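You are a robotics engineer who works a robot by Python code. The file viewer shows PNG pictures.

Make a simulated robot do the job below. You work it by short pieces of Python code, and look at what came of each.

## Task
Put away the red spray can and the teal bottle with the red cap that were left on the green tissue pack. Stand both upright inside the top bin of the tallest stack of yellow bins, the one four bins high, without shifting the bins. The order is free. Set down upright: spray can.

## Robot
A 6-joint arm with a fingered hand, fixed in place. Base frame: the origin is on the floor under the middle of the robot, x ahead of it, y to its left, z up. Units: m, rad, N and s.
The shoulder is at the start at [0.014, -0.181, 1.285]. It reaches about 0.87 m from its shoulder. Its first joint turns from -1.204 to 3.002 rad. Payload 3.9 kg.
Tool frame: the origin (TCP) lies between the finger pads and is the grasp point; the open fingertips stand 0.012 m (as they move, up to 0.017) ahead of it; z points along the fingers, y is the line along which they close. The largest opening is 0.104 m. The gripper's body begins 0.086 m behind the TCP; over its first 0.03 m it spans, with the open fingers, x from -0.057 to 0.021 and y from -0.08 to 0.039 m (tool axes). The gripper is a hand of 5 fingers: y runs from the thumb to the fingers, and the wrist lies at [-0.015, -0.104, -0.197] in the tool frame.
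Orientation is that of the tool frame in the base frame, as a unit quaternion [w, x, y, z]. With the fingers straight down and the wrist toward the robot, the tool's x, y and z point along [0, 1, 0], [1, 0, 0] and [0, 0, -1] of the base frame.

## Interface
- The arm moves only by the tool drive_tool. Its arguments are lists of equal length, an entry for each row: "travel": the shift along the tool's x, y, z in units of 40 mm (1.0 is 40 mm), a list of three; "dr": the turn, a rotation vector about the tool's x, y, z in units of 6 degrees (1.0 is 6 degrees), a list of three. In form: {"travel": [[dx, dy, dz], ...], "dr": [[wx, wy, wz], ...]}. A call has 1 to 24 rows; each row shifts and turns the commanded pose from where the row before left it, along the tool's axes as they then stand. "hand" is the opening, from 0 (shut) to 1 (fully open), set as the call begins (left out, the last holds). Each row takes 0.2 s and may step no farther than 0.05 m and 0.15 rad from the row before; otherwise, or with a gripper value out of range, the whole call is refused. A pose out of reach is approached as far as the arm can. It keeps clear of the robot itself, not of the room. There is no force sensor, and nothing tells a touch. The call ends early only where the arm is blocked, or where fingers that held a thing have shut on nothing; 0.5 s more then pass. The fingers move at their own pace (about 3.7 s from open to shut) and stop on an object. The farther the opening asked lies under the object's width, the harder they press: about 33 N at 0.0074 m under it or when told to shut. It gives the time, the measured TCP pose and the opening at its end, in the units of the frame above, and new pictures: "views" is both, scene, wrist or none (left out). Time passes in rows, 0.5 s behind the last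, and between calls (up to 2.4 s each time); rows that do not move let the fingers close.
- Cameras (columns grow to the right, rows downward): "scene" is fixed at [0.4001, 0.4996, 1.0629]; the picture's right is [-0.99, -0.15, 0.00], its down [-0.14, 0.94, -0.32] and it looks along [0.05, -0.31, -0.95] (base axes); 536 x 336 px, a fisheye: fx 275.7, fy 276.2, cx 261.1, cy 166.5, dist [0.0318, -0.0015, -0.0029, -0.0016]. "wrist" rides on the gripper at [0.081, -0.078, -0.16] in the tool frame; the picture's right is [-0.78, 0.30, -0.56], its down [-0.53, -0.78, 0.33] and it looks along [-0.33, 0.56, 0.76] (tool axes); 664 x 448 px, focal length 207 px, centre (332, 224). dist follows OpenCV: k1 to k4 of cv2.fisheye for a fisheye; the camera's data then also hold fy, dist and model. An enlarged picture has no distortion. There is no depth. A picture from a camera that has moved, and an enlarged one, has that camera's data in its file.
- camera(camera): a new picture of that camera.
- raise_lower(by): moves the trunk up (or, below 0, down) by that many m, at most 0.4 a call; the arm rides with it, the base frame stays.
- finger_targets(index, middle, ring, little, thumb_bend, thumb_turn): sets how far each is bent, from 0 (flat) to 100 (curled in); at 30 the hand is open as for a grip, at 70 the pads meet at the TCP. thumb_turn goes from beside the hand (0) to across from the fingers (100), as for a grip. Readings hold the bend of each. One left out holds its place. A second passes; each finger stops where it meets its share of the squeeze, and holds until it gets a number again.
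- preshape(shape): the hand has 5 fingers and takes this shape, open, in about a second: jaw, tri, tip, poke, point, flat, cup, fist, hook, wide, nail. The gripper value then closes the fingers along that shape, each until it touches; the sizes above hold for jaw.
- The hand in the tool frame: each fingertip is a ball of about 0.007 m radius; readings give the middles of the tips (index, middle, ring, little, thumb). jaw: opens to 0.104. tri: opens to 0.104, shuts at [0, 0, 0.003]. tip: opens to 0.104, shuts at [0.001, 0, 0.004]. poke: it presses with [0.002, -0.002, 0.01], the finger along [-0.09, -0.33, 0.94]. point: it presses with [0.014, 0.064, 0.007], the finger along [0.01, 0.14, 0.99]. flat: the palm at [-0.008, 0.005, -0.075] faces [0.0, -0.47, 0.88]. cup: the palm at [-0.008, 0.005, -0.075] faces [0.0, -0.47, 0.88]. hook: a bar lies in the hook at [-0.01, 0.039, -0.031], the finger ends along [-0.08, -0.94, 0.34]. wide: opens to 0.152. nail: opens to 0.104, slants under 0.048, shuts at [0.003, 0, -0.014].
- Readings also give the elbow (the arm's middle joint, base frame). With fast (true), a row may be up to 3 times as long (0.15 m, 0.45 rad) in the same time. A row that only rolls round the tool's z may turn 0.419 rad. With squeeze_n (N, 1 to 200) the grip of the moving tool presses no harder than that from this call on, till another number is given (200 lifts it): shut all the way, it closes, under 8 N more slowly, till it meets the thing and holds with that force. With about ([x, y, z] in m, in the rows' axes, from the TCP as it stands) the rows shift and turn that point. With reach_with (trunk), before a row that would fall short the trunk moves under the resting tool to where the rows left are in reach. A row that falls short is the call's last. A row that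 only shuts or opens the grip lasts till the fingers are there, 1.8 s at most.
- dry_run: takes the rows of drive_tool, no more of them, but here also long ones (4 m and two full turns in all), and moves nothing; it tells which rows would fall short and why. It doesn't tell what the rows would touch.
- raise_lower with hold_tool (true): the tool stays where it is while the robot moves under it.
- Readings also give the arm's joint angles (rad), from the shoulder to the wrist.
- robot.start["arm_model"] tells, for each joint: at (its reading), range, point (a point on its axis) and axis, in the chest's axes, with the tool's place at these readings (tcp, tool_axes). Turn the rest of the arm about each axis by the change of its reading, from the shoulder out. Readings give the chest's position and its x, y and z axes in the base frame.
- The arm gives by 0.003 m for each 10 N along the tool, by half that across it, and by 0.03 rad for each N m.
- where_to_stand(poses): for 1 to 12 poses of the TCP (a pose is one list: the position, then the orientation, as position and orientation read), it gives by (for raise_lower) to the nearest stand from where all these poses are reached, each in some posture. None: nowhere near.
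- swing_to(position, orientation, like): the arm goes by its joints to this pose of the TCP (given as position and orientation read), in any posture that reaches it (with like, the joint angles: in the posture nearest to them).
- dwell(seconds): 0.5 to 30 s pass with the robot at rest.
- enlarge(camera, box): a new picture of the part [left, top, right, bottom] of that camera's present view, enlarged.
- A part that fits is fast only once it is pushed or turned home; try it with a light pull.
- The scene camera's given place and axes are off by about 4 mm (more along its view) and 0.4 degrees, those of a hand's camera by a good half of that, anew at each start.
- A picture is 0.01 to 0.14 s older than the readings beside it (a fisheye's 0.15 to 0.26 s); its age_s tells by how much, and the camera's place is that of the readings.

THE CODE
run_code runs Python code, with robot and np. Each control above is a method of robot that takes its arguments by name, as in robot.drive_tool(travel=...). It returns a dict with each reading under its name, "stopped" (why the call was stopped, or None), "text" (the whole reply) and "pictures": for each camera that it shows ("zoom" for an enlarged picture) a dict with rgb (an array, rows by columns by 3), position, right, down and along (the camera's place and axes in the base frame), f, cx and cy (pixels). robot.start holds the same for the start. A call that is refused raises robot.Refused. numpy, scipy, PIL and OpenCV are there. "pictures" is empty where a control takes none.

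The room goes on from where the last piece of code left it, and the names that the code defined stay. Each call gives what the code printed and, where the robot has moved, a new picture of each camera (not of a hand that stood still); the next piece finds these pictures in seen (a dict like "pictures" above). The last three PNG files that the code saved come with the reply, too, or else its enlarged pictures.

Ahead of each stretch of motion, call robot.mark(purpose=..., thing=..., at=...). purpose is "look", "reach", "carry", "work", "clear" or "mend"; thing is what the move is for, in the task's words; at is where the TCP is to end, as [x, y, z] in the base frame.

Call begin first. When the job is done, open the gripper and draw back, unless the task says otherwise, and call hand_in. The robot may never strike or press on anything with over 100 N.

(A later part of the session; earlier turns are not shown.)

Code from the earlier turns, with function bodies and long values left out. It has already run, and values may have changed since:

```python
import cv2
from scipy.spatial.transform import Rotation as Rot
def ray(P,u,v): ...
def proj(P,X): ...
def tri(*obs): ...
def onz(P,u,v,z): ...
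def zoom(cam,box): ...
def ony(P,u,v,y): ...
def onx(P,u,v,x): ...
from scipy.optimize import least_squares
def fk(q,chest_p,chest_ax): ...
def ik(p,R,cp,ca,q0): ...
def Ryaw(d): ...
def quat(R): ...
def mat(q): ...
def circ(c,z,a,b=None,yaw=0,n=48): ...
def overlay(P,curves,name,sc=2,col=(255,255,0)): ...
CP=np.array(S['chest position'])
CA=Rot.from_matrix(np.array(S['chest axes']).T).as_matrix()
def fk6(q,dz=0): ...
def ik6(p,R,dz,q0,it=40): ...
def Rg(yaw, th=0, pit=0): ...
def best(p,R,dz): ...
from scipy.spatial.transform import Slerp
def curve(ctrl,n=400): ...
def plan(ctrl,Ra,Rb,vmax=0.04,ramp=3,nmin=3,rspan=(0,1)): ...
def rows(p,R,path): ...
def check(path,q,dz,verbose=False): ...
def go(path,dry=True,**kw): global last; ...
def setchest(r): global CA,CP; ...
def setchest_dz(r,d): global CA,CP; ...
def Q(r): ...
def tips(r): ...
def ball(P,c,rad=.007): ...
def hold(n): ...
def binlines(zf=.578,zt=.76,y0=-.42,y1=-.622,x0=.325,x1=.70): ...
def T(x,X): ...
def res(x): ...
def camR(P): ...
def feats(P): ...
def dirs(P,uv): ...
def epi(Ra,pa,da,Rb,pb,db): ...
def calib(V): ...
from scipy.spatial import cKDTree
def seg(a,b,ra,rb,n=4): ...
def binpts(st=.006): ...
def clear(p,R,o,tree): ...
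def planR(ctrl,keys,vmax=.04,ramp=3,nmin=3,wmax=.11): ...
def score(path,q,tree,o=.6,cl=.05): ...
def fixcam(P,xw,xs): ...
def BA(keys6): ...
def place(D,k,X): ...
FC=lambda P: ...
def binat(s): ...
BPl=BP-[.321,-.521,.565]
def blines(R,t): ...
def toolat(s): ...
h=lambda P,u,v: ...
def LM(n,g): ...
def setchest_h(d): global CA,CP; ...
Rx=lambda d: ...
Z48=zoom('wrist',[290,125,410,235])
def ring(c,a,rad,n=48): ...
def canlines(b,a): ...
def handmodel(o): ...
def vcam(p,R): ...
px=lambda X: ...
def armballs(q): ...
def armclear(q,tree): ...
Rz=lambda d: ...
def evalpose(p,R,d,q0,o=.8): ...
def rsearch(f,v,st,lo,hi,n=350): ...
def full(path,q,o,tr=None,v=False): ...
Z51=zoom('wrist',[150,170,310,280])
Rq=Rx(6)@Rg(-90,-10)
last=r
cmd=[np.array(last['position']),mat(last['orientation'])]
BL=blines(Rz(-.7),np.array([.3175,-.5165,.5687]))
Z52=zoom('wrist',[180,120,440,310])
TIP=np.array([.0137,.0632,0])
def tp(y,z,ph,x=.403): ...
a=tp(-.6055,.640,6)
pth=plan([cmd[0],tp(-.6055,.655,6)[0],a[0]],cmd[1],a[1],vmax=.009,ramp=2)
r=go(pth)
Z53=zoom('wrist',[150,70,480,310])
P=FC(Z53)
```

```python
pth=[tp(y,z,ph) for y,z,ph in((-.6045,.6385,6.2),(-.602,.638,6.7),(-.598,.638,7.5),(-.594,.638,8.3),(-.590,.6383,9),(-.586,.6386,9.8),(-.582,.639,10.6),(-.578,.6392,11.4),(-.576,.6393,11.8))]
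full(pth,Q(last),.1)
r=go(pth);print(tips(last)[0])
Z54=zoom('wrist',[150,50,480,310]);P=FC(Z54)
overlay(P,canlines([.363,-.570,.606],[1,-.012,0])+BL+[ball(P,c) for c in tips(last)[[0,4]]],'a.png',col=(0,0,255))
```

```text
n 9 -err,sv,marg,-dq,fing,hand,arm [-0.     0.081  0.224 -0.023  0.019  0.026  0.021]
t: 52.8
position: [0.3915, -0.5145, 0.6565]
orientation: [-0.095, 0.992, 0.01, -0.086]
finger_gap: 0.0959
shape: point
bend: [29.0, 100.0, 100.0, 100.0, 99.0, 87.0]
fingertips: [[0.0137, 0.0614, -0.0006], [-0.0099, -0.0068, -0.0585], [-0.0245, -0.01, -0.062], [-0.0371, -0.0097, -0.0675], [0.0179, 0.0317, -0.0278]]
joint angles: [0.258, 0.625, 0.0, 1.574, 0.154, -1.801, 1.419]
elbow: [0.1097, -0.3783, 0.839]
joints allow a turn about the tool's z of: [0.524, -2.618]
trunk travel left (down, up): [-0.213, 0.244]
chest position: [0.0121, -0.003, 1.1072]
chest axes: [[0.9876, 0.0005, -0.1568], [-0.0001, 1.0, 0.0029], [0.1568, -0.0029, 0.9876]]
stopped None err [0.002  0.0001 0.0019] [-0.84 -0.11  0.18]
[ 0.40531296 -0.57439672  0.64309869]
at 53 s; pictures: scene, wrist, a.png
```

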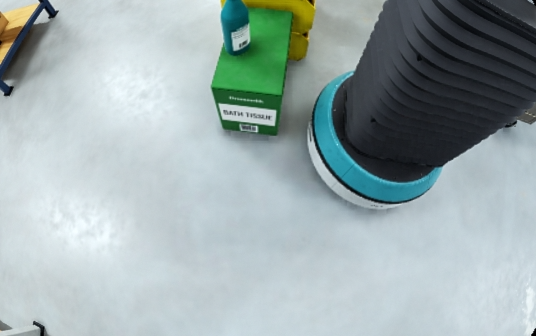

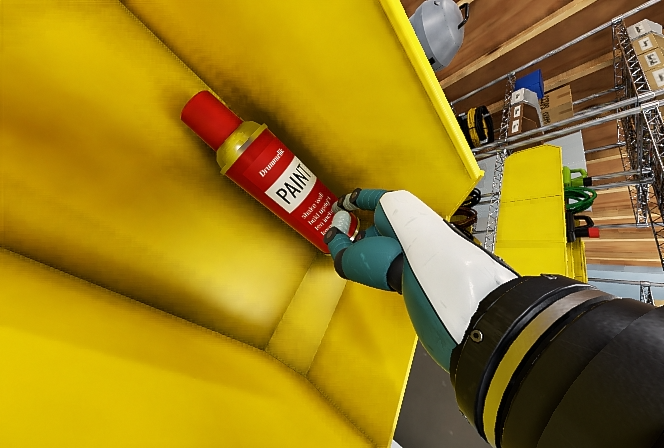

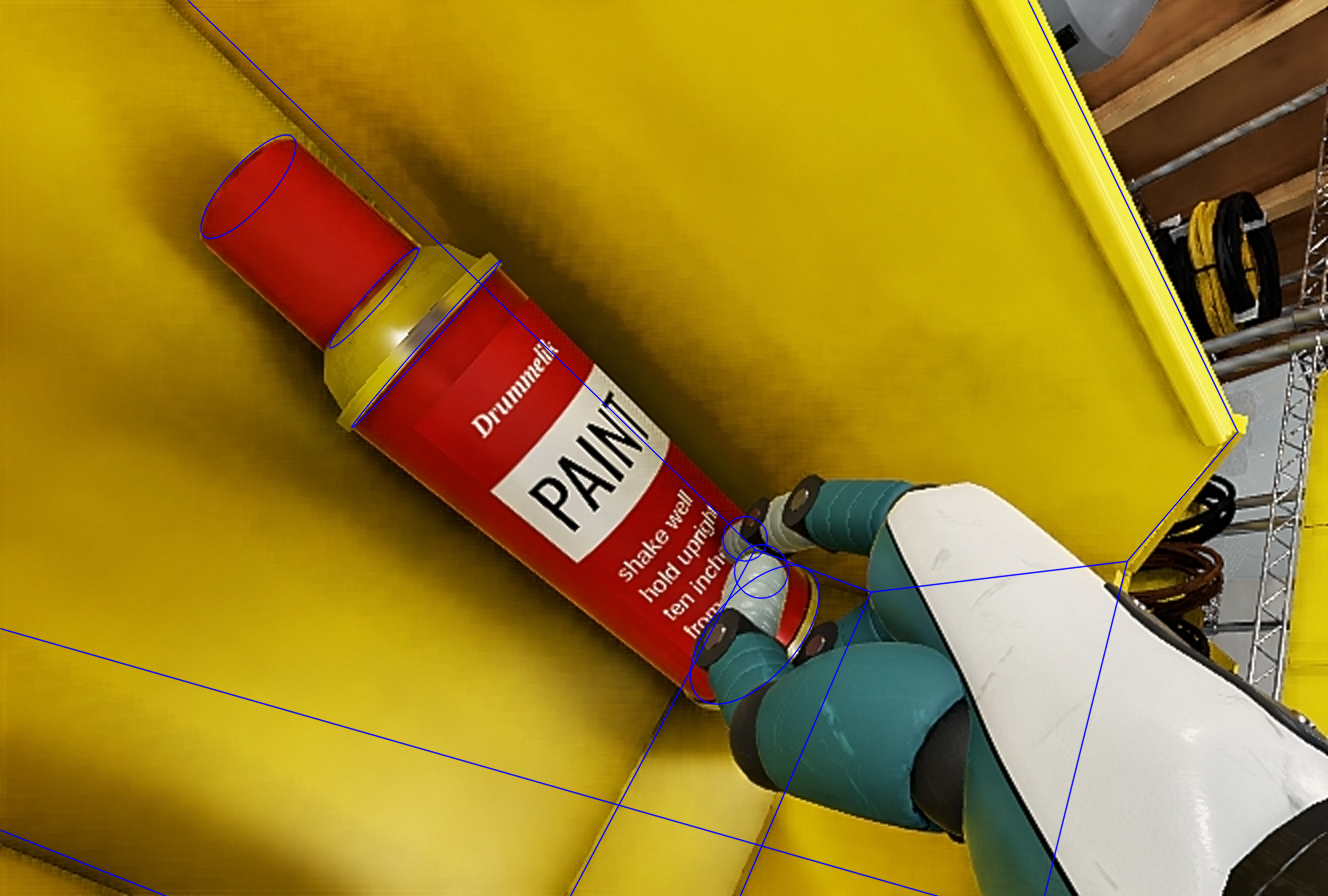

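```python
pth=[tp(y,z,ph) for y,z,ph in((-.576,.644,11.8),(-.578,.651,11.6),(-.588,.652,11),(-.599,.647,10.3),(-.6045,.639,10),(-.605,.632,10),(-.605,.629,10))]
full(pth,Q(last),.1)
r=go(pth);print(tips(last)[0])
Z55=zoom('wrist',[130,50,480,310]);P=FC(Z55)
overlay(P,canlines([.363,-.570,.606],[1,-.012,0])+BL+[ball(P,c) for c in tips(last)[[0,4]]],'a.png',col=(0,0,255))
```

```text
n 7 -err,sv,marg,-dq,fing,hand,arm [-0.     0.077  0.198 -0.042  0.014  0.023  0.024]
t: 54.7
position: [0.3915, -0.5449, 0.6449]
orientation: [-0.082, 0.993, 0.007, -0.087]
finger_gap: 0.0001
shape: point
bend: [27.0, 100.0, 100.0, 100.0, 99.0, 87.0]
fingertips: [[0.0134, 0.0646, -0.0011], [-0.0099, -0.0068, -0.0585], [-0.0245, -0.01, -0.062], [-0.0371, -0.0097, -0.0675], [0.0179, 0.0317, -0.0278]]
joint angles: [0.274, 0.644, 0.0, 1.466, 0.138, -1.709, 1.391]
elbow: [0.111, -0.3788, 0.8421]
joints allow a turn about the tool's z of: [1.047, -2.443]
trunk travel left (down, up): [-0.213, 0.244]
chest position: [0.012, -0.0032, 1.1072]
chest axes: [[0.9876, 0.0004, -0.1567], [0.0, 1.0, 0.0031], [0.1567, -0.0031, 0.9876]]
stopped None err [ 0.002  -0.0017  0.0026] [-0.56  0.02 -0.02]
[ 0.40486353 -0.60842567  0.63307479]
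at 55 s; pictures: scene, wrist, a.png
```

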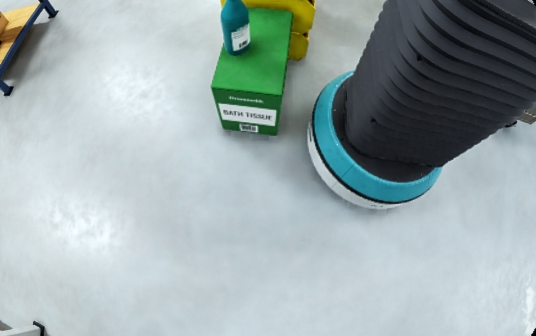

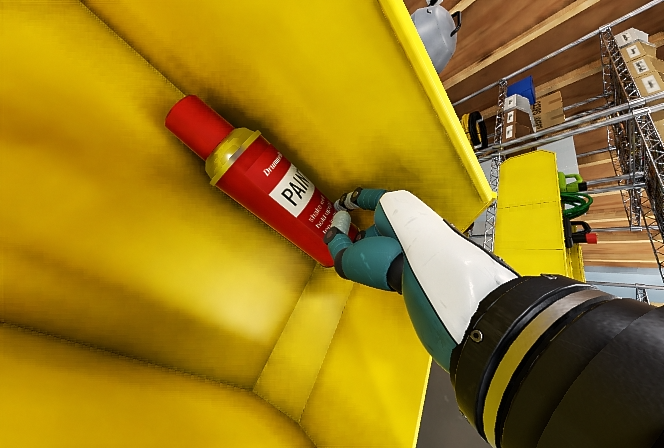

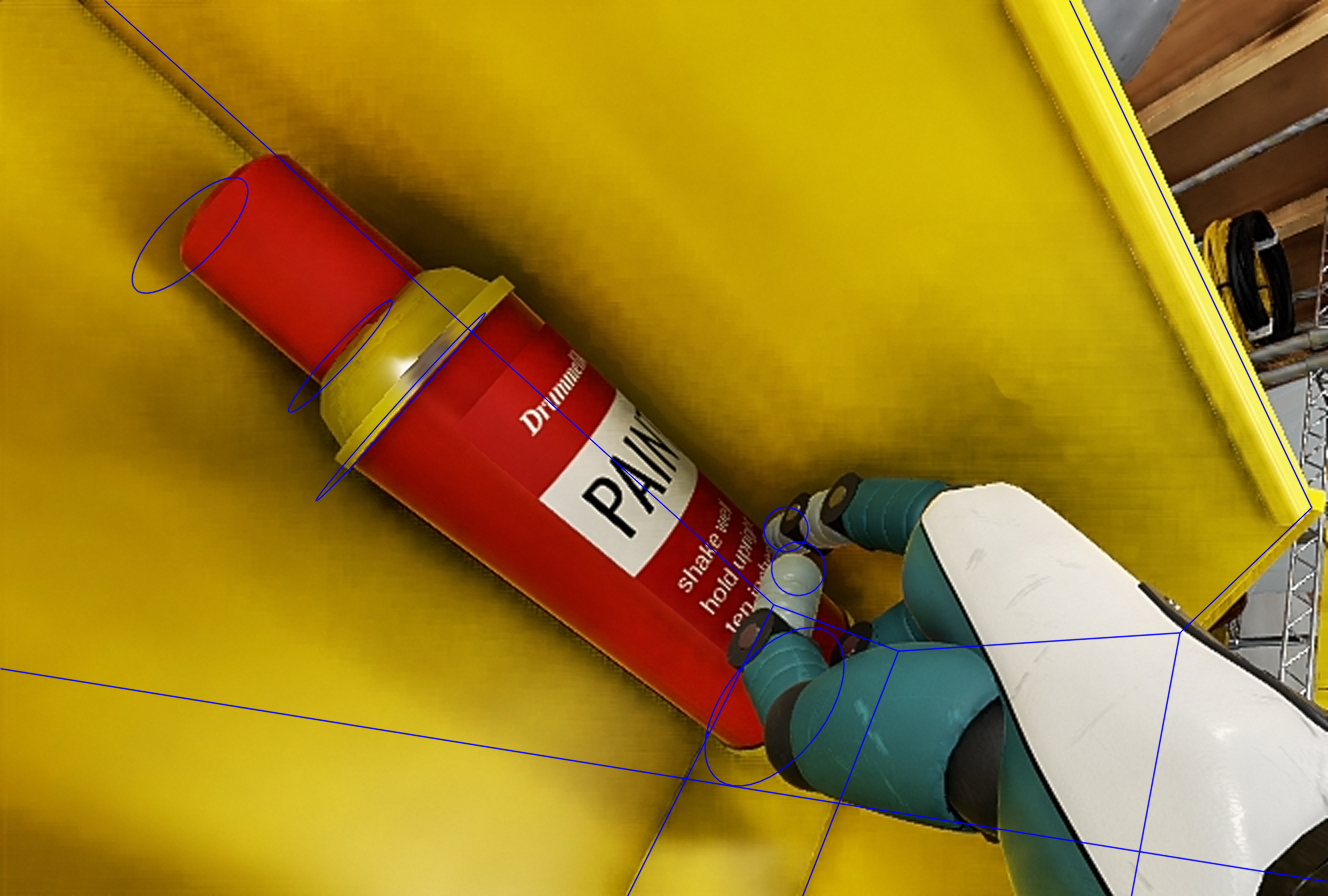

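```python
def cyc(b,y0=-.582,b0=-44,pre=.0045):
    al=np.radians(b-b0)*1.23;yc=y0+.031*al
    return yc+.0375*np.sin(np.radians(b))+.001,.606+.0375*np.cos(np.radians(b))-pre,yc
bs=[-43,-40,-36,-31,-26,-21,-16,-11,-6,-1,4,8,11,13,14]
pth=[tp(*cyc(b)[:2],10+(b+44)/58*9) for b in bs];print(cyc(14))
full(pth,Q(last),.1)
r=go(pth);print(tips(last)[0])
Z56=zoom('wrist',[130,50,480,310]);P=FC(Z56)
overlay(P,canlines([.363,-.543,.606],[1,-.012,0])+BL+[ball(P,c) for c in tips(last)[[0,4]]],'a.png',col=(0,0,255))
```

```text
(np.float64(-0.5333292743754571), np.float64(0.6378860897353499), np.float64(-0.5434013454604446))
n 15 -err,sv,marg,-dq,fing,hand,arm [-0.     0.076  0.141 -0.028  0.013  0.022  0.025]
t: 58.2
position: [0.3918, -0.4756, 0.6645]
orientation: [-0.152, 0.985, 0.018, -0.081]
finger_gap: 0.0001
shape: point
bend: [28.0, 100.0, 100.0, 100.0, 99.0, 87.0]
fingertips: [[0.013, 0.0627, -0.0004], [-0.0099, -0.0068, -0.0585], [-0.0245, -0.01, -0.062], [-0.0371, -0.0097, -0.0675], [0.0179, 0.0317, -0.0278]]
joint angles: [0.25, 0.627, 0.0, 1.669, 0.281, -1.88, 1.457]
elbow: [0.1048, -0.3773, 0.8363]
joints allow a turn about the tool's z of: [0.175, -2.793]
trunk travel left (down, up): [-0.213, 0.244]
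chest position: [0.0134, -0.003, 1.1084]
chest axes: [[0.9877, 0.0004, -0.1565], [0.0, 1.0, 0.0027], [0.1565, -0.0027, 0.9877]]
stopped None err [ 0.0023 -0.0013  0.0038] [-1.4  -0.67  0.43]
[ 0.4053663  -0.53470042  0.64391976]
at 58 s; pictures: scene, wrist, a.png
```

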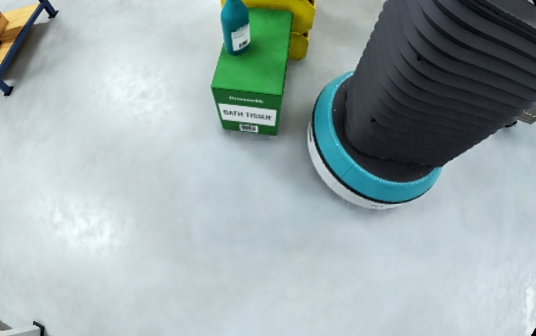

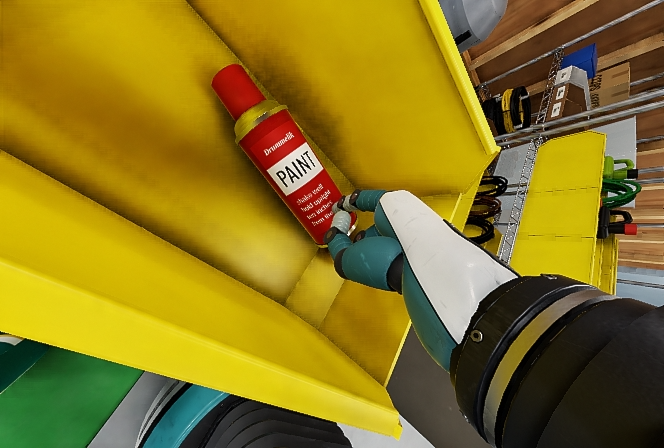

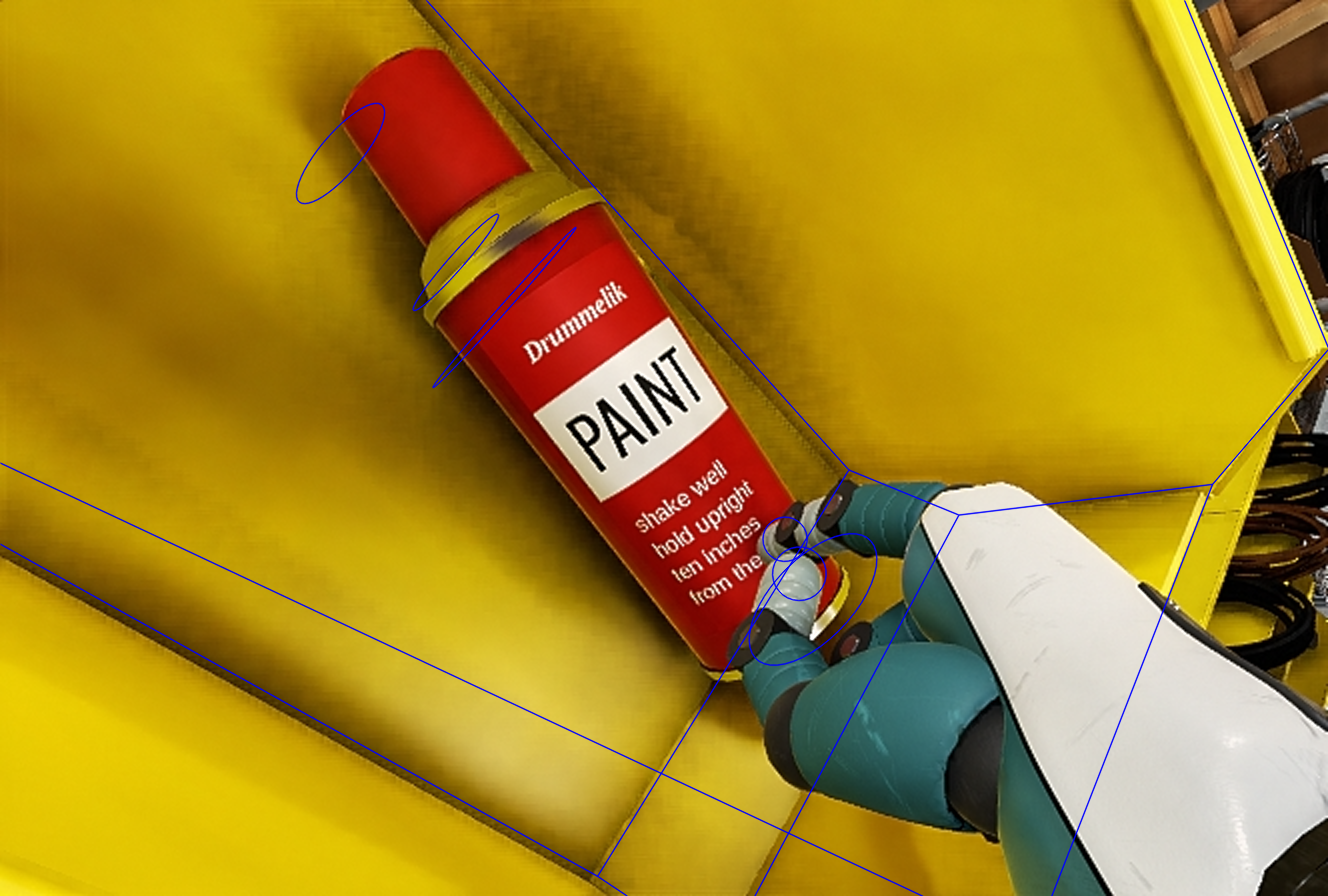

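```python
def redmask(P):
    im=P['rgb'].astype(float);return (im[...,0]>45)&(im[...,1]<.38*im[...,0])&(im[...,2]<.45*im[...,0])
def fit_lying(P,x0,z=.606,show=None):
    P=FC(P);m=redmask(P).astype(np.uint8)
    m=cv2.morphologyEx(m,cv2.MORPH_OPEN,np.ones((3,3)))
    pts=np.argwhere(m)[:,::-1]+.5
    def model(x):
        a=np.array([np.cos(x[2]),np.sin(x[2]),0]);b=np.array([x[0],x[1],z])
        return proj(P,np.vstack([ring(b+a*s,a,r_) for s,r_ in((.004,.0305),(.144,.0305),(.163,.0185),(.198,.0172))])),proj(P,[b,b+a*.2])
    uv,ax=model(x0);d=ax[1]-ax[0];a0=np.arctan2(d[1],d[0]);an=a0+np.radians(np.linspace(-105,105,29));Dn=np.c_[np.cos(an),np.sin(an)]
    sup=(pts@Dn.T).max(0)
    s=least_squares(lambda x:(model(x)[0]@Dn.T).max(0)-sup,x0,loss='cauchy',f_scale=1.5,x_scale=[.01,.01,.1]);x=s.x
    if show:overlay(P,canlines([x[0],x[1],z],[np.cos(x[2]),np.sin(x[2]),0])+BL,show,col=(0,0,255))
    print('base',x[:2].round(4),'yaw',round(np.degrees(x[2]),1),'mid',(x[:2]+.105*np.array([np.cos(x[2]),np.sin(x[2])])).round(4),'res',np.median(np.abs(s.fun)).round(2));return x
xk=fit_lying(Z56,[.37,-.53,-.2])
r=go([tp(-.5333-.0012*min(1,(z-.638)/.006),z,19) for z in(.639,.640,.641,.642,.643,.644,.645,.646,.648,.652,.656)]);print(tips(last)[0])
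xk=fit_lying(zoom('wrist',[130,30,480,310]),xk,show='a.png')
```

```text
base [ 0.3702 -0.5259] yaw -13.1 mid [ 0.4724 -0.5498] res 0.32
t: 61.0
position: [0.3903, -0.4748, 0.678]
orientation: [-0.165, 0.982, 0.014, -0.088]
finger_gap: 0.0001
shape: point
bend: [29.0, 100.0, 100.0, 100.0, 99.0, 87.0]
fingertips: [[0.0144, 0.0616, 0.0005], [-0.0099, -0.0068, -0.0585], [-0.0245, -0.01, -0.062], [-0.0371, -0.0097, -0.0675], [0.0179, 0.0317, -0.0278]]
joint angles: [0.257, 0.661, 0.0, 1.696, 0.344, -1.927, 1.477]
elbow: [0.1068, -0.3843, 0.8445]
joints allow a turn about the tool's z of: [0.175, -2.793]
trunk travel left (down, up): [-0.213, 0.244]
chest position: [0.0121, -0.0036, 1.1069]
chest axes: [[0.9876, 0.0006, -0.1573], [0.0, 1.0, 0.0036], [0.1573, -0.0035, 0.9876]]
stopped None err [ 0.0008  0.0007 -0.0008] [ 0.07  0.24 -0.01]
[ 0.40428728 -0.53204459  0.65498733]
base [ 0.3691 -0.5273] yaw -13.3 mid [ 0.4712 -0.5514] res 0.48
at 61 s; pictures: scene, wrist, a.png
```

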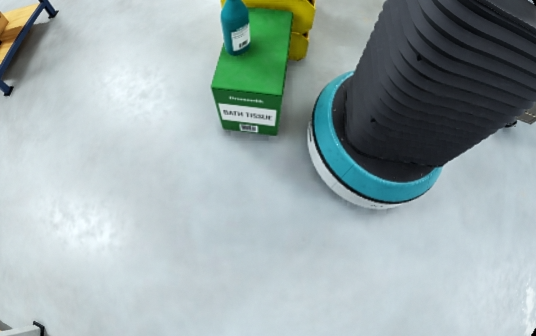

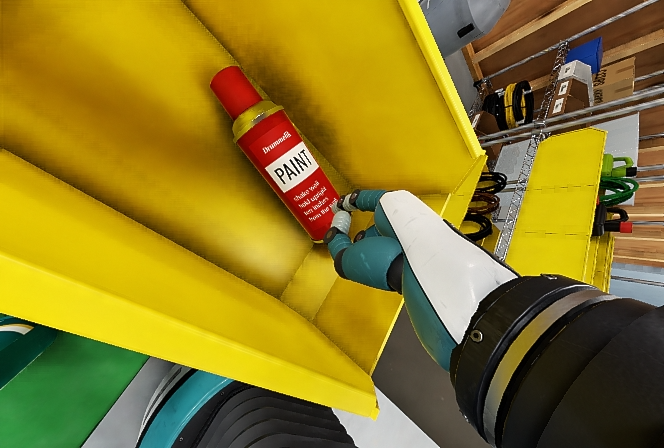

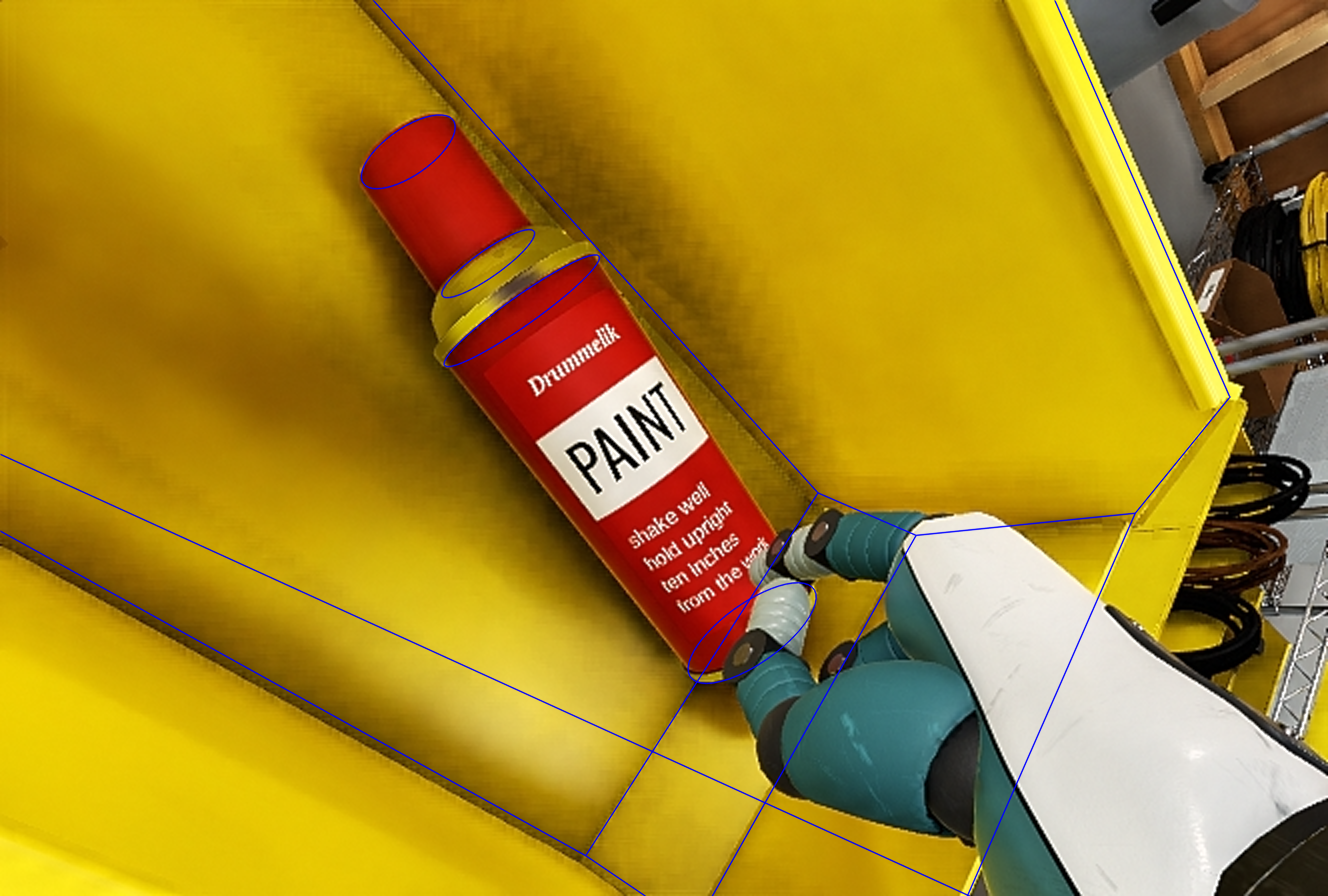

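```python
xk=fit_lying(zoom('wrist',[130,30,480,310]),xk)
```

```text
base [ 0.3689 -0.5278] yaw -13.1 mid [ 0.4712 -0.5517] res 0.51
at 61 s; pictures: 158_zoom.png
```

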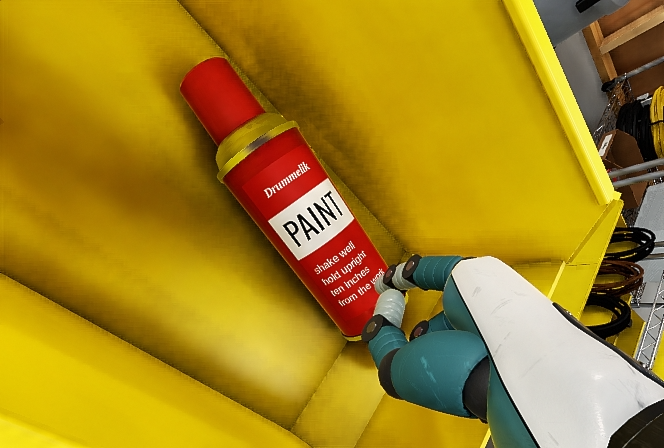

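```python
a=np.array([np.cos(xk[2]),np.sin(xk[2]),0]);nn=np.array([-a[1],a[0],0]);c0=np.r_[xk[:2],0]+.052*a
def tp2(u,z,ph):
    R=Rz(-13)@Rx(ph)@Rg(-90,-6);return c0+nn*u+[0,0,z]-R@TIP,R
pth=[tp2(u,z,ph) for u,z,ph in((.002,.657,18.6),(-.012,.657,17.8),(-.026,.652,16.8),(-.034,.641,16),(-.034,.632,16))]
sl_=Slerp([0,1],Rot.from_matrix([cmd[1],pth[2][1]]))
t0=cmd[0]+cmd[1]@TIP;t2=pth[2][0]+pth[2][1]@TIP
for i,s_ in enumerate((.25,.65)):
    R=sl_(s_).as_matrix();pth[i]=(t0+(t2-t0)*s_+[0,0,.003]-R@TIP,R)
for b in(-45,-41,-36,-30,-24,-18,-12,-7,-3,-1,0):
    u,z,yc=cyc(b,y0=0,b0=-45,pre=.0035);pth.append(tp2(u,z,16+(b+45)/45*7))
print(u,z)
pth+=[tp2(u-.0008*min(1,(zz-.64)/.004),zz,23) for zz in(.64,.641,.642,.643,.644,.645,.647,.652)]
full(pth,Q(last),.1,v=True)
```

```text
0.030947231970344703 0.64
[ 0.396 -0.482  0.68 ] [ 0.27  0.67  1.66  0.35 -1.91  1.53] 0.071 [0.022, 0.04, 0.079]
[ 0.405 -0.493  0.677] [ 0.31  0.66  1.6   0.33 -1.89  1.59] 0.074 [0.026, 0.04, 0.075]
[ 0.414 -0.503  0.672] [ 0.34  0.65  1.53  0.3  -1.87  1.65] 0.077 [0.03, 0.04, 0.069]
[ 0.412 -0.511  0.66 ] [ 0.34  0.64  1.49  0.27 -1.83  1.63] 0.08 [0.029, 0.034, 0.056]
[ 0.412 -0.511  0.651] [ 0.34  0.62  1.46  0.26 -1.8   1.63] 0.082 [0.029, 0.031, 0.047]
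[ 0.414 -0.503  0.648] [ 0.34  0.6   1.47  0.24 -1.81  1.63] 0.084 [0.03, 0.033, 0.045]
[ 0.415 -0.498  0.65 ] [ 0.34  0.6   1.48  0.25 -1.82  1.64] 0.083 [0.031, 0.034, 0.049]
[ 0.416 -0.493  0.653] [ 0.35  0.6   1.5   0.26 -1.84  1.64] 0.083 [0.032, 0.035, 0.053]
[ 0.418 -0.486  0.656] [ 0.35  0.6   1.52  0.28 -1.85  1.65] 0.082 [0.034, 0.036, 0.057]
[ 0.42  -0.479  0.659] [ 0.35  0.6   1.53  0.29 -1.87  1.66] 0.082 [0.033, 0.033, 0.061]
[ 0.421 -0.472  0.661] [ 0.35  0.59  1.55  0.31 -1.88  1.67] 0.082 [0.026, 0.031, 0.064]
[ 0.423 -0.465  0.663] [ 0.35  0.59  1.56  0.32 -1.9   1.68] 0.081 [0.02, 0.028, 0.066]
[ 0.424 -0.459  0.665] [ 0.35  0.58  1.58  0.33 -1.91  1.68] 0.081 [0.014, 0.024, 0.068]
[ 0.425 -0.454  0.665] [ 0.35  0.58  1.58  0.34 -1.91  1.69] 0.081 [0.01, 0.021, 0.069]
[ 0.426 -0.452  0.666] [ 0.36  0.58  1.59  0.34 -1.92  1.69] 0.081 [0.007, 0.019, 0.069]
[ 0.426 -0.45   0.666] [ 0.36  0.57  1.59  0.34 -1.92  1.69] 0.081 [0.006, 0.019, 0.07]
[ 0.426 -0.45   0.666] [ 0.36  0.57  1.59  0.34 -1.92  1.69] 0.081 [0.006, 0.019, 0.07]
[ 0.426 -0.45   0.667] [ 0.36  0.58  1.59  0.35 -1.92  1.69] 0.081 [0.006, 0.019, 0.07]
[ 0.426 -0.451  0.668] [ 0.36  0.58  1.59  0.35 -1.92  1.69] 0.081 [0.007, 0.02, 0.071]
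[ 0.426 -0.451  0.669] [ 0.36  0.58  1.6   0.35 -1.92  1.69] 0.08 [0.007, 0.021, 0.072]
[ 0.426 -0.451  0.67 ] [ 0.36  0.58  1.6   0.35 -1.93  1.69] 0.08 [0.007, 0.021, 0.072]
[ 0.426 -0.451  0.671] [ 0.36  0.58  1.6   0.35 -1.93  1.7 ] 0.08 [0.007, 0.022, 0.073]
[ 0.426 -0.451  0.673] [ 0.36  0.59  1.61  0.36 -1.93  1.7 ] 0.079 [0.007, 0.023, 0.074]
[ 0.426 -0.451  0.678] [ 0.36  0.59  1.62  0.37 -1.95  1.7 ] 0.078 [0.007, 0.026, 0.078]
n 24 -err,sv,marg,-dq,fing,hand,arm [-0.     0.071  0.06  -0.068  0.006  0.019  0.045]
at 61 s; pictures: none, as the robot has not moved
```

```python
robot.mark(purpose='mend',thing='red spray can',at=pth[-1][0].round(3).tolist())
r=go(pth);print(tips(last)[0])
xk=fit_lying(zoom('wrist',[130,30,480,310]),xk+[.007,.03,0],show='a.png')
```

```text
t: 66.1
position: [0.4275, -0.4497, 0.6778]
orientation: [-0.202, 0.974, -0.099, -0.029]
finger_gap: 0.0001
shape: point
bend: [29.0, 100.0, 100.0, 100.0, 99.0, 87.0]
fingertips: [[0.0144, 0.0616, 0.0005], [-0.0099, -0.0068, -0.0585], [-0.0245, -0.01, -0.062], [-0.0371, -0.0097, -0.0675], [0.0179, 0.0317, -0.0278]]
joint angles: [0.365, 0.579, 0.0, 1.627, 0.347, -1.96, 1.698]
elbow: [0.1381, -0.3658, 0.8355]
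joints allow a turn about the tool's z of: [0.0, -3.142]
trunk travel left (down, up): [-0.213, 0.244]
chest position: [0.0124, -0.0035, 1.1069]
chest axes: [[0.9875, 0.0005, -0.1574], [0.0, 1.0, 0.0034], [0.1574, -0.0033, 0.9875]]
stopped None err [ 0.0014  0.0014 -0.0002] [-0.18  0.05  0.18]
[ 0.42898545 -0.50747467  0.65206965]
base [ 0.3895 -0.4699] yaw -17.8 mid [ 0.4895 -0.5021] res 0.63
at 66 s; pictures: scene, wrist, a.png
```

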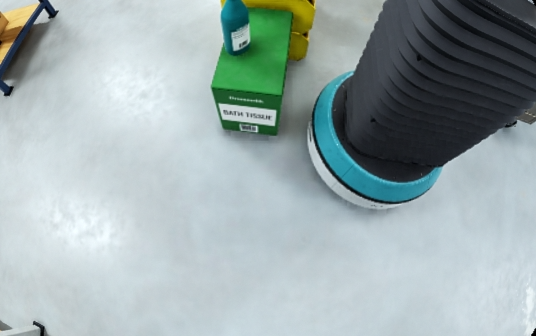

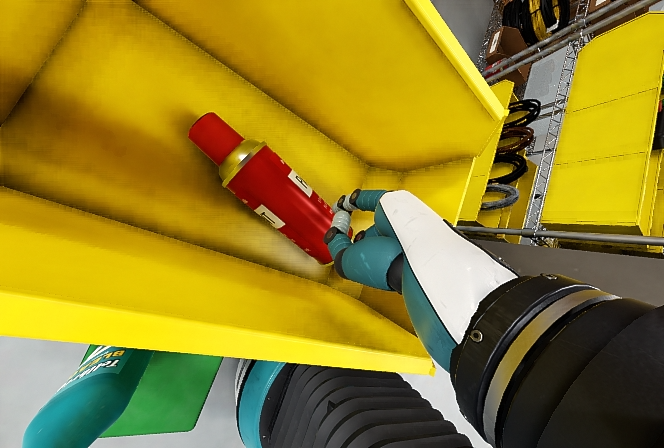

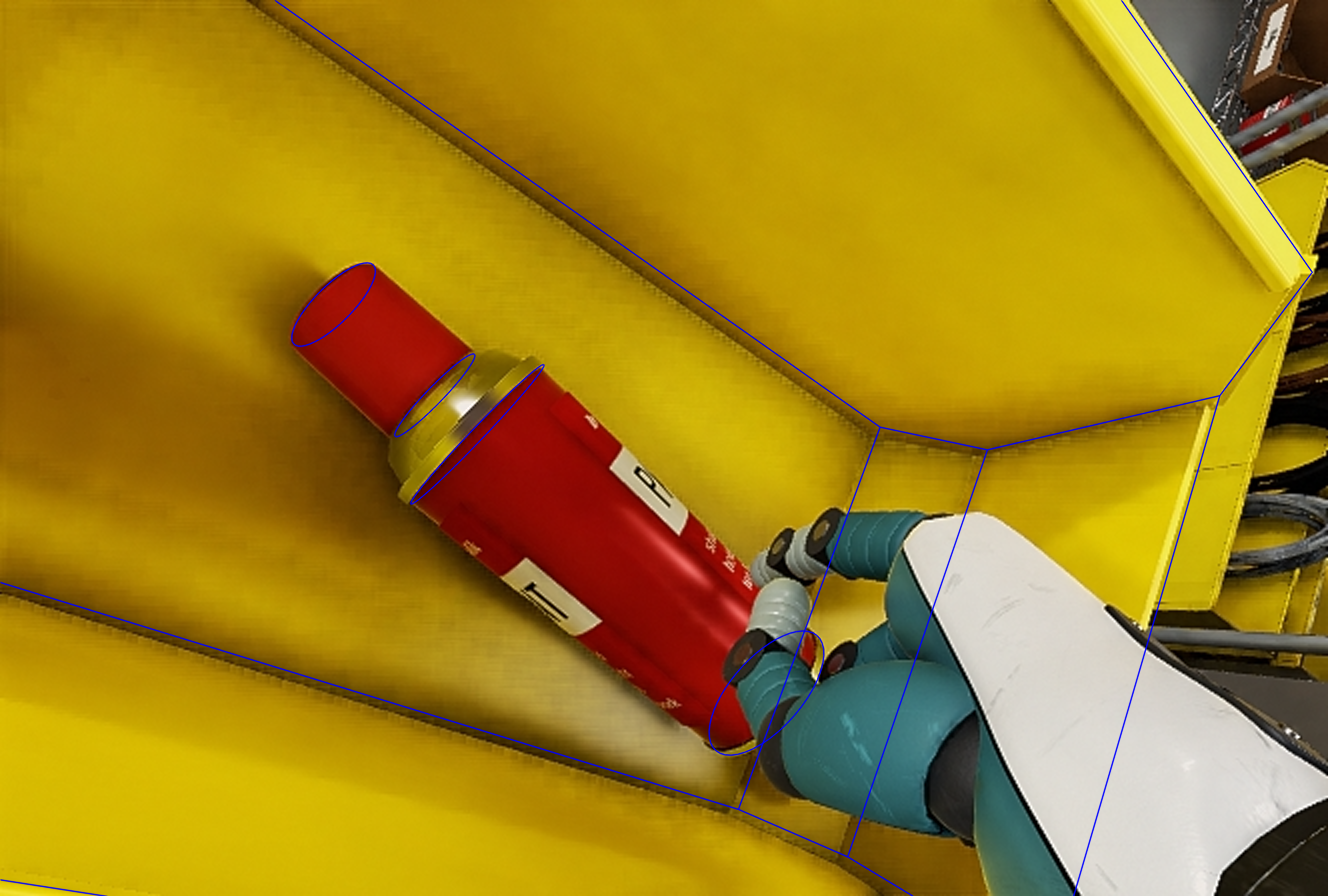

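```python
xk=fit_lying(zoom('wrist',[130,30,480,310]),xk)
def setchest_h(d):
    global CP,CA
    Dd=[-.4,-.175,-.114,-.059,-.04,0,.07]
    x=np.interp(d,Dd,[.08,.0122,-.0045,-.0173,-.021,-.027,-.03]);t=np.interp(d,Dd,[.44,.157,.090,.045,.033,.014,0])
    CP=np.array([x,-.0045,1.285+d*1.017]);CA=Rot.from_euler('xy',[.004,t]).as_matrix()
BPw=Rot.from_euler('z',-.012).apply(BPl)+[.3175,-.5155,.5687];tree=cKDTree(BPw);treeW=cKDTree(BPw[(BPw[:,2]>.58)])
def pickpose(xk,th,ph,s=.108,l0=-.003,dpsi=0):
    R=Rz(np.degrees(xk[2])+dpsi)@Rx(ph)@Rg(-90,th-90);a=np.array([np.cos(xk[2]),np.sin(xk[2]),0])
    l=np.array([np.cos(np.radians(th)),0,np.sin(np.radians(th))])
    return np.r_[xk[:2],.606]+s*a-R@(l0*l),R
for th in(68,72,76):
    for ph in(16,20,24):
        for d in(-.175,-.2,-.22):
            p,R=pickpose(xk,th,ph);b=evalpose(p,R,d,[.8,.5,.9,-.1,-1.7,1.2],o=.76);print(th,ph,d,round(b[0],3),b[1],b[2].round(2),round(b[3],3))
setchest(last)
```

```text
base [ 0.3896 -0.4696] yaw -17.9 mid [ 0.4895 -0.5019] res 0.67
68 16 -0.175 -0.301 [0.033, 0.031, -0.003] [ 1.14  0.36  0.1  -0.19 -1.42  1.4 ] 0.031
68 16 -0.2 -0.071 [0.033, 0.031, -0.01] [ 1.2   0.38  0.12 -0.2  -1.46  1.4 ] 0.003
68 16 -0.22 -0.011 [0.033, 0.031, -0.011] [ 1.02  0.41  0.57 -0.12 -1.72  1.36] 0.037
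68 20 -0.175 -0.31 [0.033, 0.035, 0.003] [ 1.15  0.38  0.1  -0.12 -1.42  1.34] 0.029
68 20 -0.2 -0.101 [0.033, 0.035, 0.005] [ 1.26  0.4   0.03 -0.15 -1.4   1.35] 0.002
68 20 -0.22 -0.003 [0.033, 0.035, -0.003] [ 1.03  0.43  0.56 -0.04 -1.72  1.33] 0.034
68 24 -0.175 -0.329 [0.034, 0.038, 0.01] [ 1.15  0.4   0.1  -0.05 -1.43  1.29] 0.027
68 24 -0.2 -0.243 [0.034, 0.038, 0.008] [ 1.13  0.43  0.27 -0.03 -1.55  1.29] 0.013
68 24 -0.22 0.007 [0.034, 0.038, 0.008] [ 1.05  0.45  0.53  0.02 -1.71  1.3 ] 0.03
72 16 -0.175 -0.102 [0.033, 0.03, 0.037] [ 1.25  0.37  0.03 -0.23 -1.25  1.47] 0.007
72 16 -0.2 -0.007 [0.033, 0.03, -0.007] [ 0.96  0.4   0.57 -0.1  -1.64  1.42] 0.037
72 16 -0.22 -0.007 [0.033, 0.03, -0.007] [ 0.91  0.42  0.75 -0.06 -1.76  1.41] 0.053
72 20 -0.175 -1.233 [0.033, 0.042, 0.02] [ 1.21  0.4   0.03 -0.14 -1.31  1.41] 0.011
72 20 -0.2 0.0 [0.033, 0.042, 0.0] [ 0.97  0.42  0.56 -0.02 -1.64  1.39] 0.034
72 20 -0.22 0.0 [0.033, 0.042, 0.0] [ 0.92  0.45  0.75  0.02 -1.76  1.39] 0.05
72 24 -0.175 -0.163 [0.034, 0.044, 0.01] [ 1.11  0.41  0.17 -0.02 -1.41  1.34] 0.027
72 24 -0.2 0.01 [0.034, 0.044, 0.01] [ 0.98  0.45  0.54  0.05 -1.63  1.35] 0.03
72 24 -0.22 0.01 [0.034, 0.044, 0.01] [ 0.93  0.47  0.74  0.1  -1.76  1.36] 0.047
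76 16 -0.175 -0.004 [0.033, 0.028, -0.004] [ 0.92  0.39  0.5  -0.1  -1.51  1.48] 0.031
76 16 -0.2 -0.004 [0.033, 0.028, -0.004] [ 0.85  0.42  0.76 -0.05 -1.68  1.47] 0.053
76 16 -0.22 -0.004 [0.033, 0.028, -0.004] [ 0.83  0.44  0.9  -0.02 -1.77  1.47] 0.064
76 20 -0.175 -0.001 [0.033, 0.04, 0.003] [ 0.94  0.41  0.49 -0.02 -1.51  1.44] 0.028
76 20 -0.2 0.003 [0.033, 0.04, 0.003] [ 0.86  0.44  0.75  0.03 -1.68  1.44] 0.051
76 20 -0.22 0.003 [0.033, 0.04, 0.003] [ 0.84  0.47  0.9   0.07 -1.78  1.45] 0.061
76 24 -0.175 -0.003 [0.034, 0.045, 0.012] [ 0.96  0.43  0.45  0.05 -1.49  1.4 ] 0.023
76 24 -0.2 0.012 [0.034, 0.045, 0.012] [ 0.87  0.47  0.74  0.12 -1.67  1.42] 0.048
76 24 -0.22 0.007 [0.034, 0.045, 0.007] [ 0.84  0.49  0.89  0.15 -1.77  1.43] 0.058
at 66 s; pictures: 163_zoom.png
```

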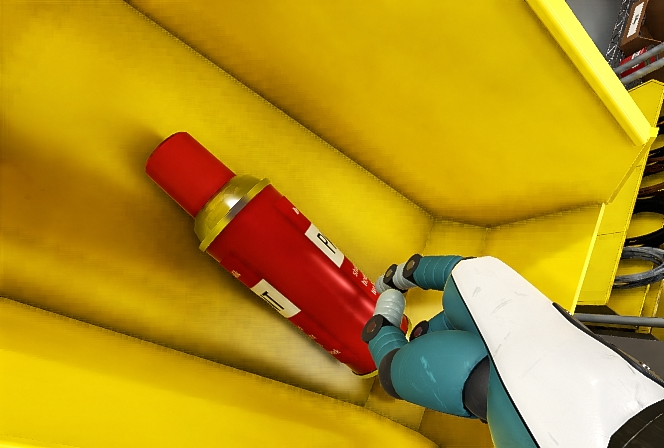

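```python
TH=74
gp,Rk=pickpose(xk,TH,24,l0=-.002)
pre=gp-Rk[:,2]*.05+[0,0,.05]
pth=planR([cmd[0],cmd[0]+[.02,-.04,.012],pre],[cmd[1],Rk],vmax=.025,ramp=2);full(pth,Q(last),.1);print(clear(pre,Rk,1,treeW))
robot.mark(purpose='mend',thing='red spray can',at=gp.round(3).tolist())
r=go(pth)
if r and not r['stopped']:
    r=robot.preshape(shape='jaw');print(r['bend'])
    r=robot.raise_lower(by=-0.03);last=r;print(r['text'])
    cmd=[np.array(last['position']),mat(last['orientation'])];setchest(last)
    xk=fit_lying(zoom('wrist',[170,130,450,380]),xk,show='a.png')
```

```text
n 7 -err,sv,marg,-dq,fing,hand,arm [-0.     0.038  0.052 -0.231  0.013  0.021  0.072]
[0.011, 0.021]
t: 68.7
position: [0.5014, -0.526, 0.6974]
orientation: [-0.224, 0.961, -0.122, -0.103]
finger_gap: 0.0001
shape: point
bend: [29.0, 100.0, 100.0, 100.0, 99.0, 87.0]
fingertips: [[0.0144, 0.0616, 0.0005], [-0.0099, -0.0068, -0.0585], [-0.0245, -0.01, -0.062], [-0.0371, -0.0097, -0.0675], [0.0179, 0.0317, -0.0278]]
joint angles: [0.993, 0.501, 0.0, 0.682, 0.065, -1.785, 1.326]
elbow: [0.2876, -0.3423, 0.9237]
joints allow a turn about the tool's z of: [0.0, -1.92]
trunk travel left (down, up): [-0.213, 0.244]
chest position: [0.0152, -0.0049, 1.1078]
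chest axes: [[0.9874, 0.0006, -0.1583], [0.0, 1.0, 0.0036], [0.1583, -0.0036, 0.9874]]
stopped None err [ 0.0017 -0.0011 -0.0007] [-0.04  0.07  0.03]
[31.0, 33.0, 37.0, 42.0, 33.0, 97.0]
t: 70.8
position: [0.4996, -0.5228, 0.6684]
orientation: [-0.226, 0.961, -0.122, -0.105]
finger_gap: 0.0978
shape: jaw
bend: [31.0, 30.0, 30.0, 30.0, 34.0, 97.0]
fingertips: [[0.0061, 0.0572, 0.0032], [-0.0116, 0.0589, 0.004], [-0.0267, 0.0593, 0.0009], [-0.0434, 0.0571, -0.0187], [-0.0001, -0.0591, 0.0024]]
joint angles: [0.967, 0.522, 0.0, 0.801, 0.106, -1.848, 1.337]
elbow: [0.2807, -0.3459, 0.8839]
trunk travel left (down, up): [-0.183, 0.274]
chest position: [0.0241, -0.0042, 1.0746]
chest axes: [[0.9804, 0.0006, -0.1971], [0.0, 1.0, 0.0034], [0.1971, -0.0034, 0.9804]]
base [ 0.3894 -0.4699] yaw -18.0 mid [ 0.4893 -0.5023] res 0.81
at 71 s; pictures: scene, wrist, a.png
```

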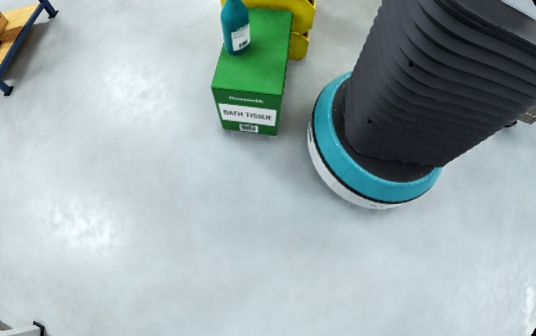

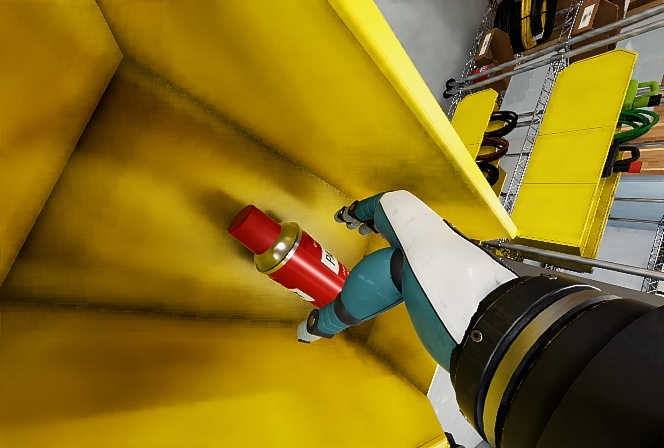

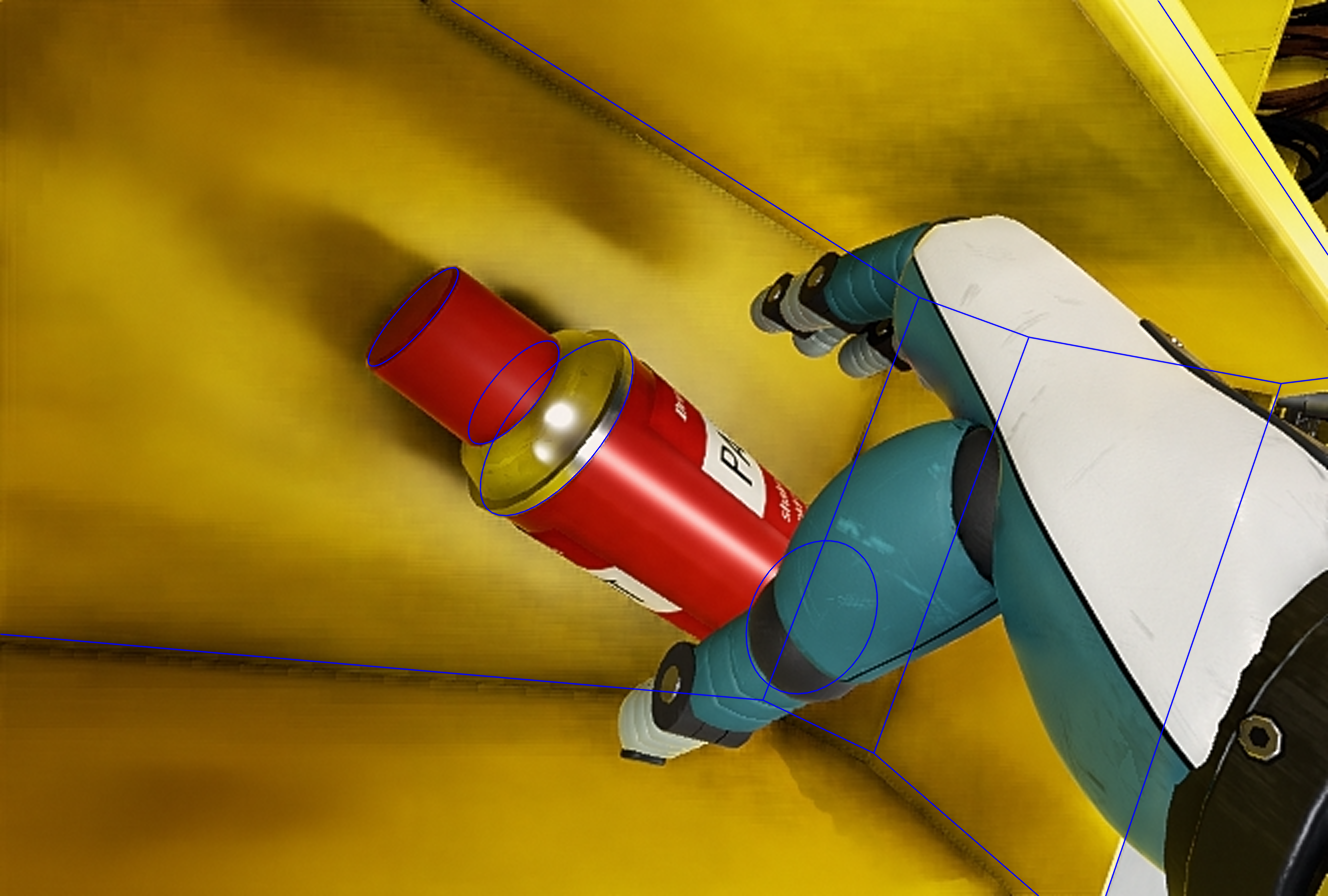

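```python
gp,Rk=pickpose(xk,TH,24,l0=-.002)
lw=Rk@np.array([np.cos(np.radians(TH)),0,np.sin(np.radians(TH))])
pth=plan([cmd[0],gp-lw*.04,gp-lw*.011],cmd[1],Rk,vmax=.012,ramp=2);full(pth+[(gp,Rk)],Q(last),.76,v=True)
r=go(pth,hand=0.75);print(tips(last).round(4))
xk=fit_lying(zoom('wrist',[170,100,450,380]),xk,show='a.png')
```

```text
[ 0.499 -0.522  0.666] [ 0.96  0.53  0.8   0.12 -1.84  1.34] 0.05 [0.017, 0.023, 0.058]
[ 0.496 -0.521  0.66 ] [ 0.94  0.53  0.81  0.12 -1.83  1.34] 0.05 [0.019, 0.025, 0.053]
[ 0.493 -0.519  0.651] [ 0.92  0.52  0.82  0.13 -1.82  1.35] 0.051 [0.021, 0.027, 0.047]
[ 0.491 -0.516  0.641] [ 0.9   0.52  0.82  0.13 -1.81  1.36] 0.052 [0.023, 0.029, 0.04]
[ 0.49  -0.513  0.632] [ 0.89  0.51  0.81  0.13 -1.79  1.37] 0.051 [0.026, 0.032, 0.035]
[ 0.49  -0.51   0.622] [ 0.88  0.5   0.8   0.13 -1.76  1.38] 0.051 [0.03, 0.036, 0.03]
[ 0.491 -0.508  0.617] [ 0.88  0.49  0.78  0.12 -1.75  1.38] 0.05 [0.032, 0.038, 0.026]
[ 0.491 -0.507  0.614] [ 0.88  0.49  0.78  0.12 -1.74  1.38] 0.049 [0.033, 0.039, 0.023]
[ 0.492 -0.502  0.604] [ 0.89  0.47  0.74  0.11 -1.71  1.39] 0.047 [0.035, 0.043, 0.012]
n 9 -err,sv,marg,-dq,fing,hand,arm [-0.     0.047  0.168 -0.035  0.017  0.023  0.012]
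t: 75.2
position: [0.4918, -0.5092, 0.613]
orientation: [-0.223, 0.962, -0.122, -0.102]
finger_gap: 0.0775
shape: jaw
bend: [40.0, 40.0, 40.0, 40.0, 41.0, 99.0]
fingertips: [[0.0059, 0.046, 0.0043], [-0.0114, 0.0461, 0.004], [-0.0269, 0.0475, -0.0007], [-0.0429, 0.0482, -0.0137], [-0.0001, -0.0469, 0.0028]]
joint angles: [0.883, 0.485, 0.0, 0.784, 0.115, -1.744, 1.386]
elbow: [0.2691, -0.3334, 0.8579]
joints allow a turn about the tool's z of: [0.175, -2.094]
trunk travel left (down, up): [-0.183, 0.274]
chest position: [0.0246, -0.0043, 1.0746]
chest axes: [[0.9803, 0.0007, -0.1976], [0.0, 1.0, 0.0035], [0.1976, -0.0035, 0.9803]]
stopped None err [ 0.0008 -0.0025 -0.0012] [-0.19 -0.04  0.1 ]
[[ 0.4839 -0.5484  0.5892]
 [ 0.4675 -0.5454  0.5937]
 [ 0.4531 -0.5458  0.6012]
 [ 0.4395 -0.5493  0.6163]
 [ 0.5044 -0.4671  0.6295]]
base [ 0.3902 -0.4692] yaw -18.2 mid [ 0.4899 -0.5021] res 0.56
at 75 s; pictures: scene, wrist, a.png
```

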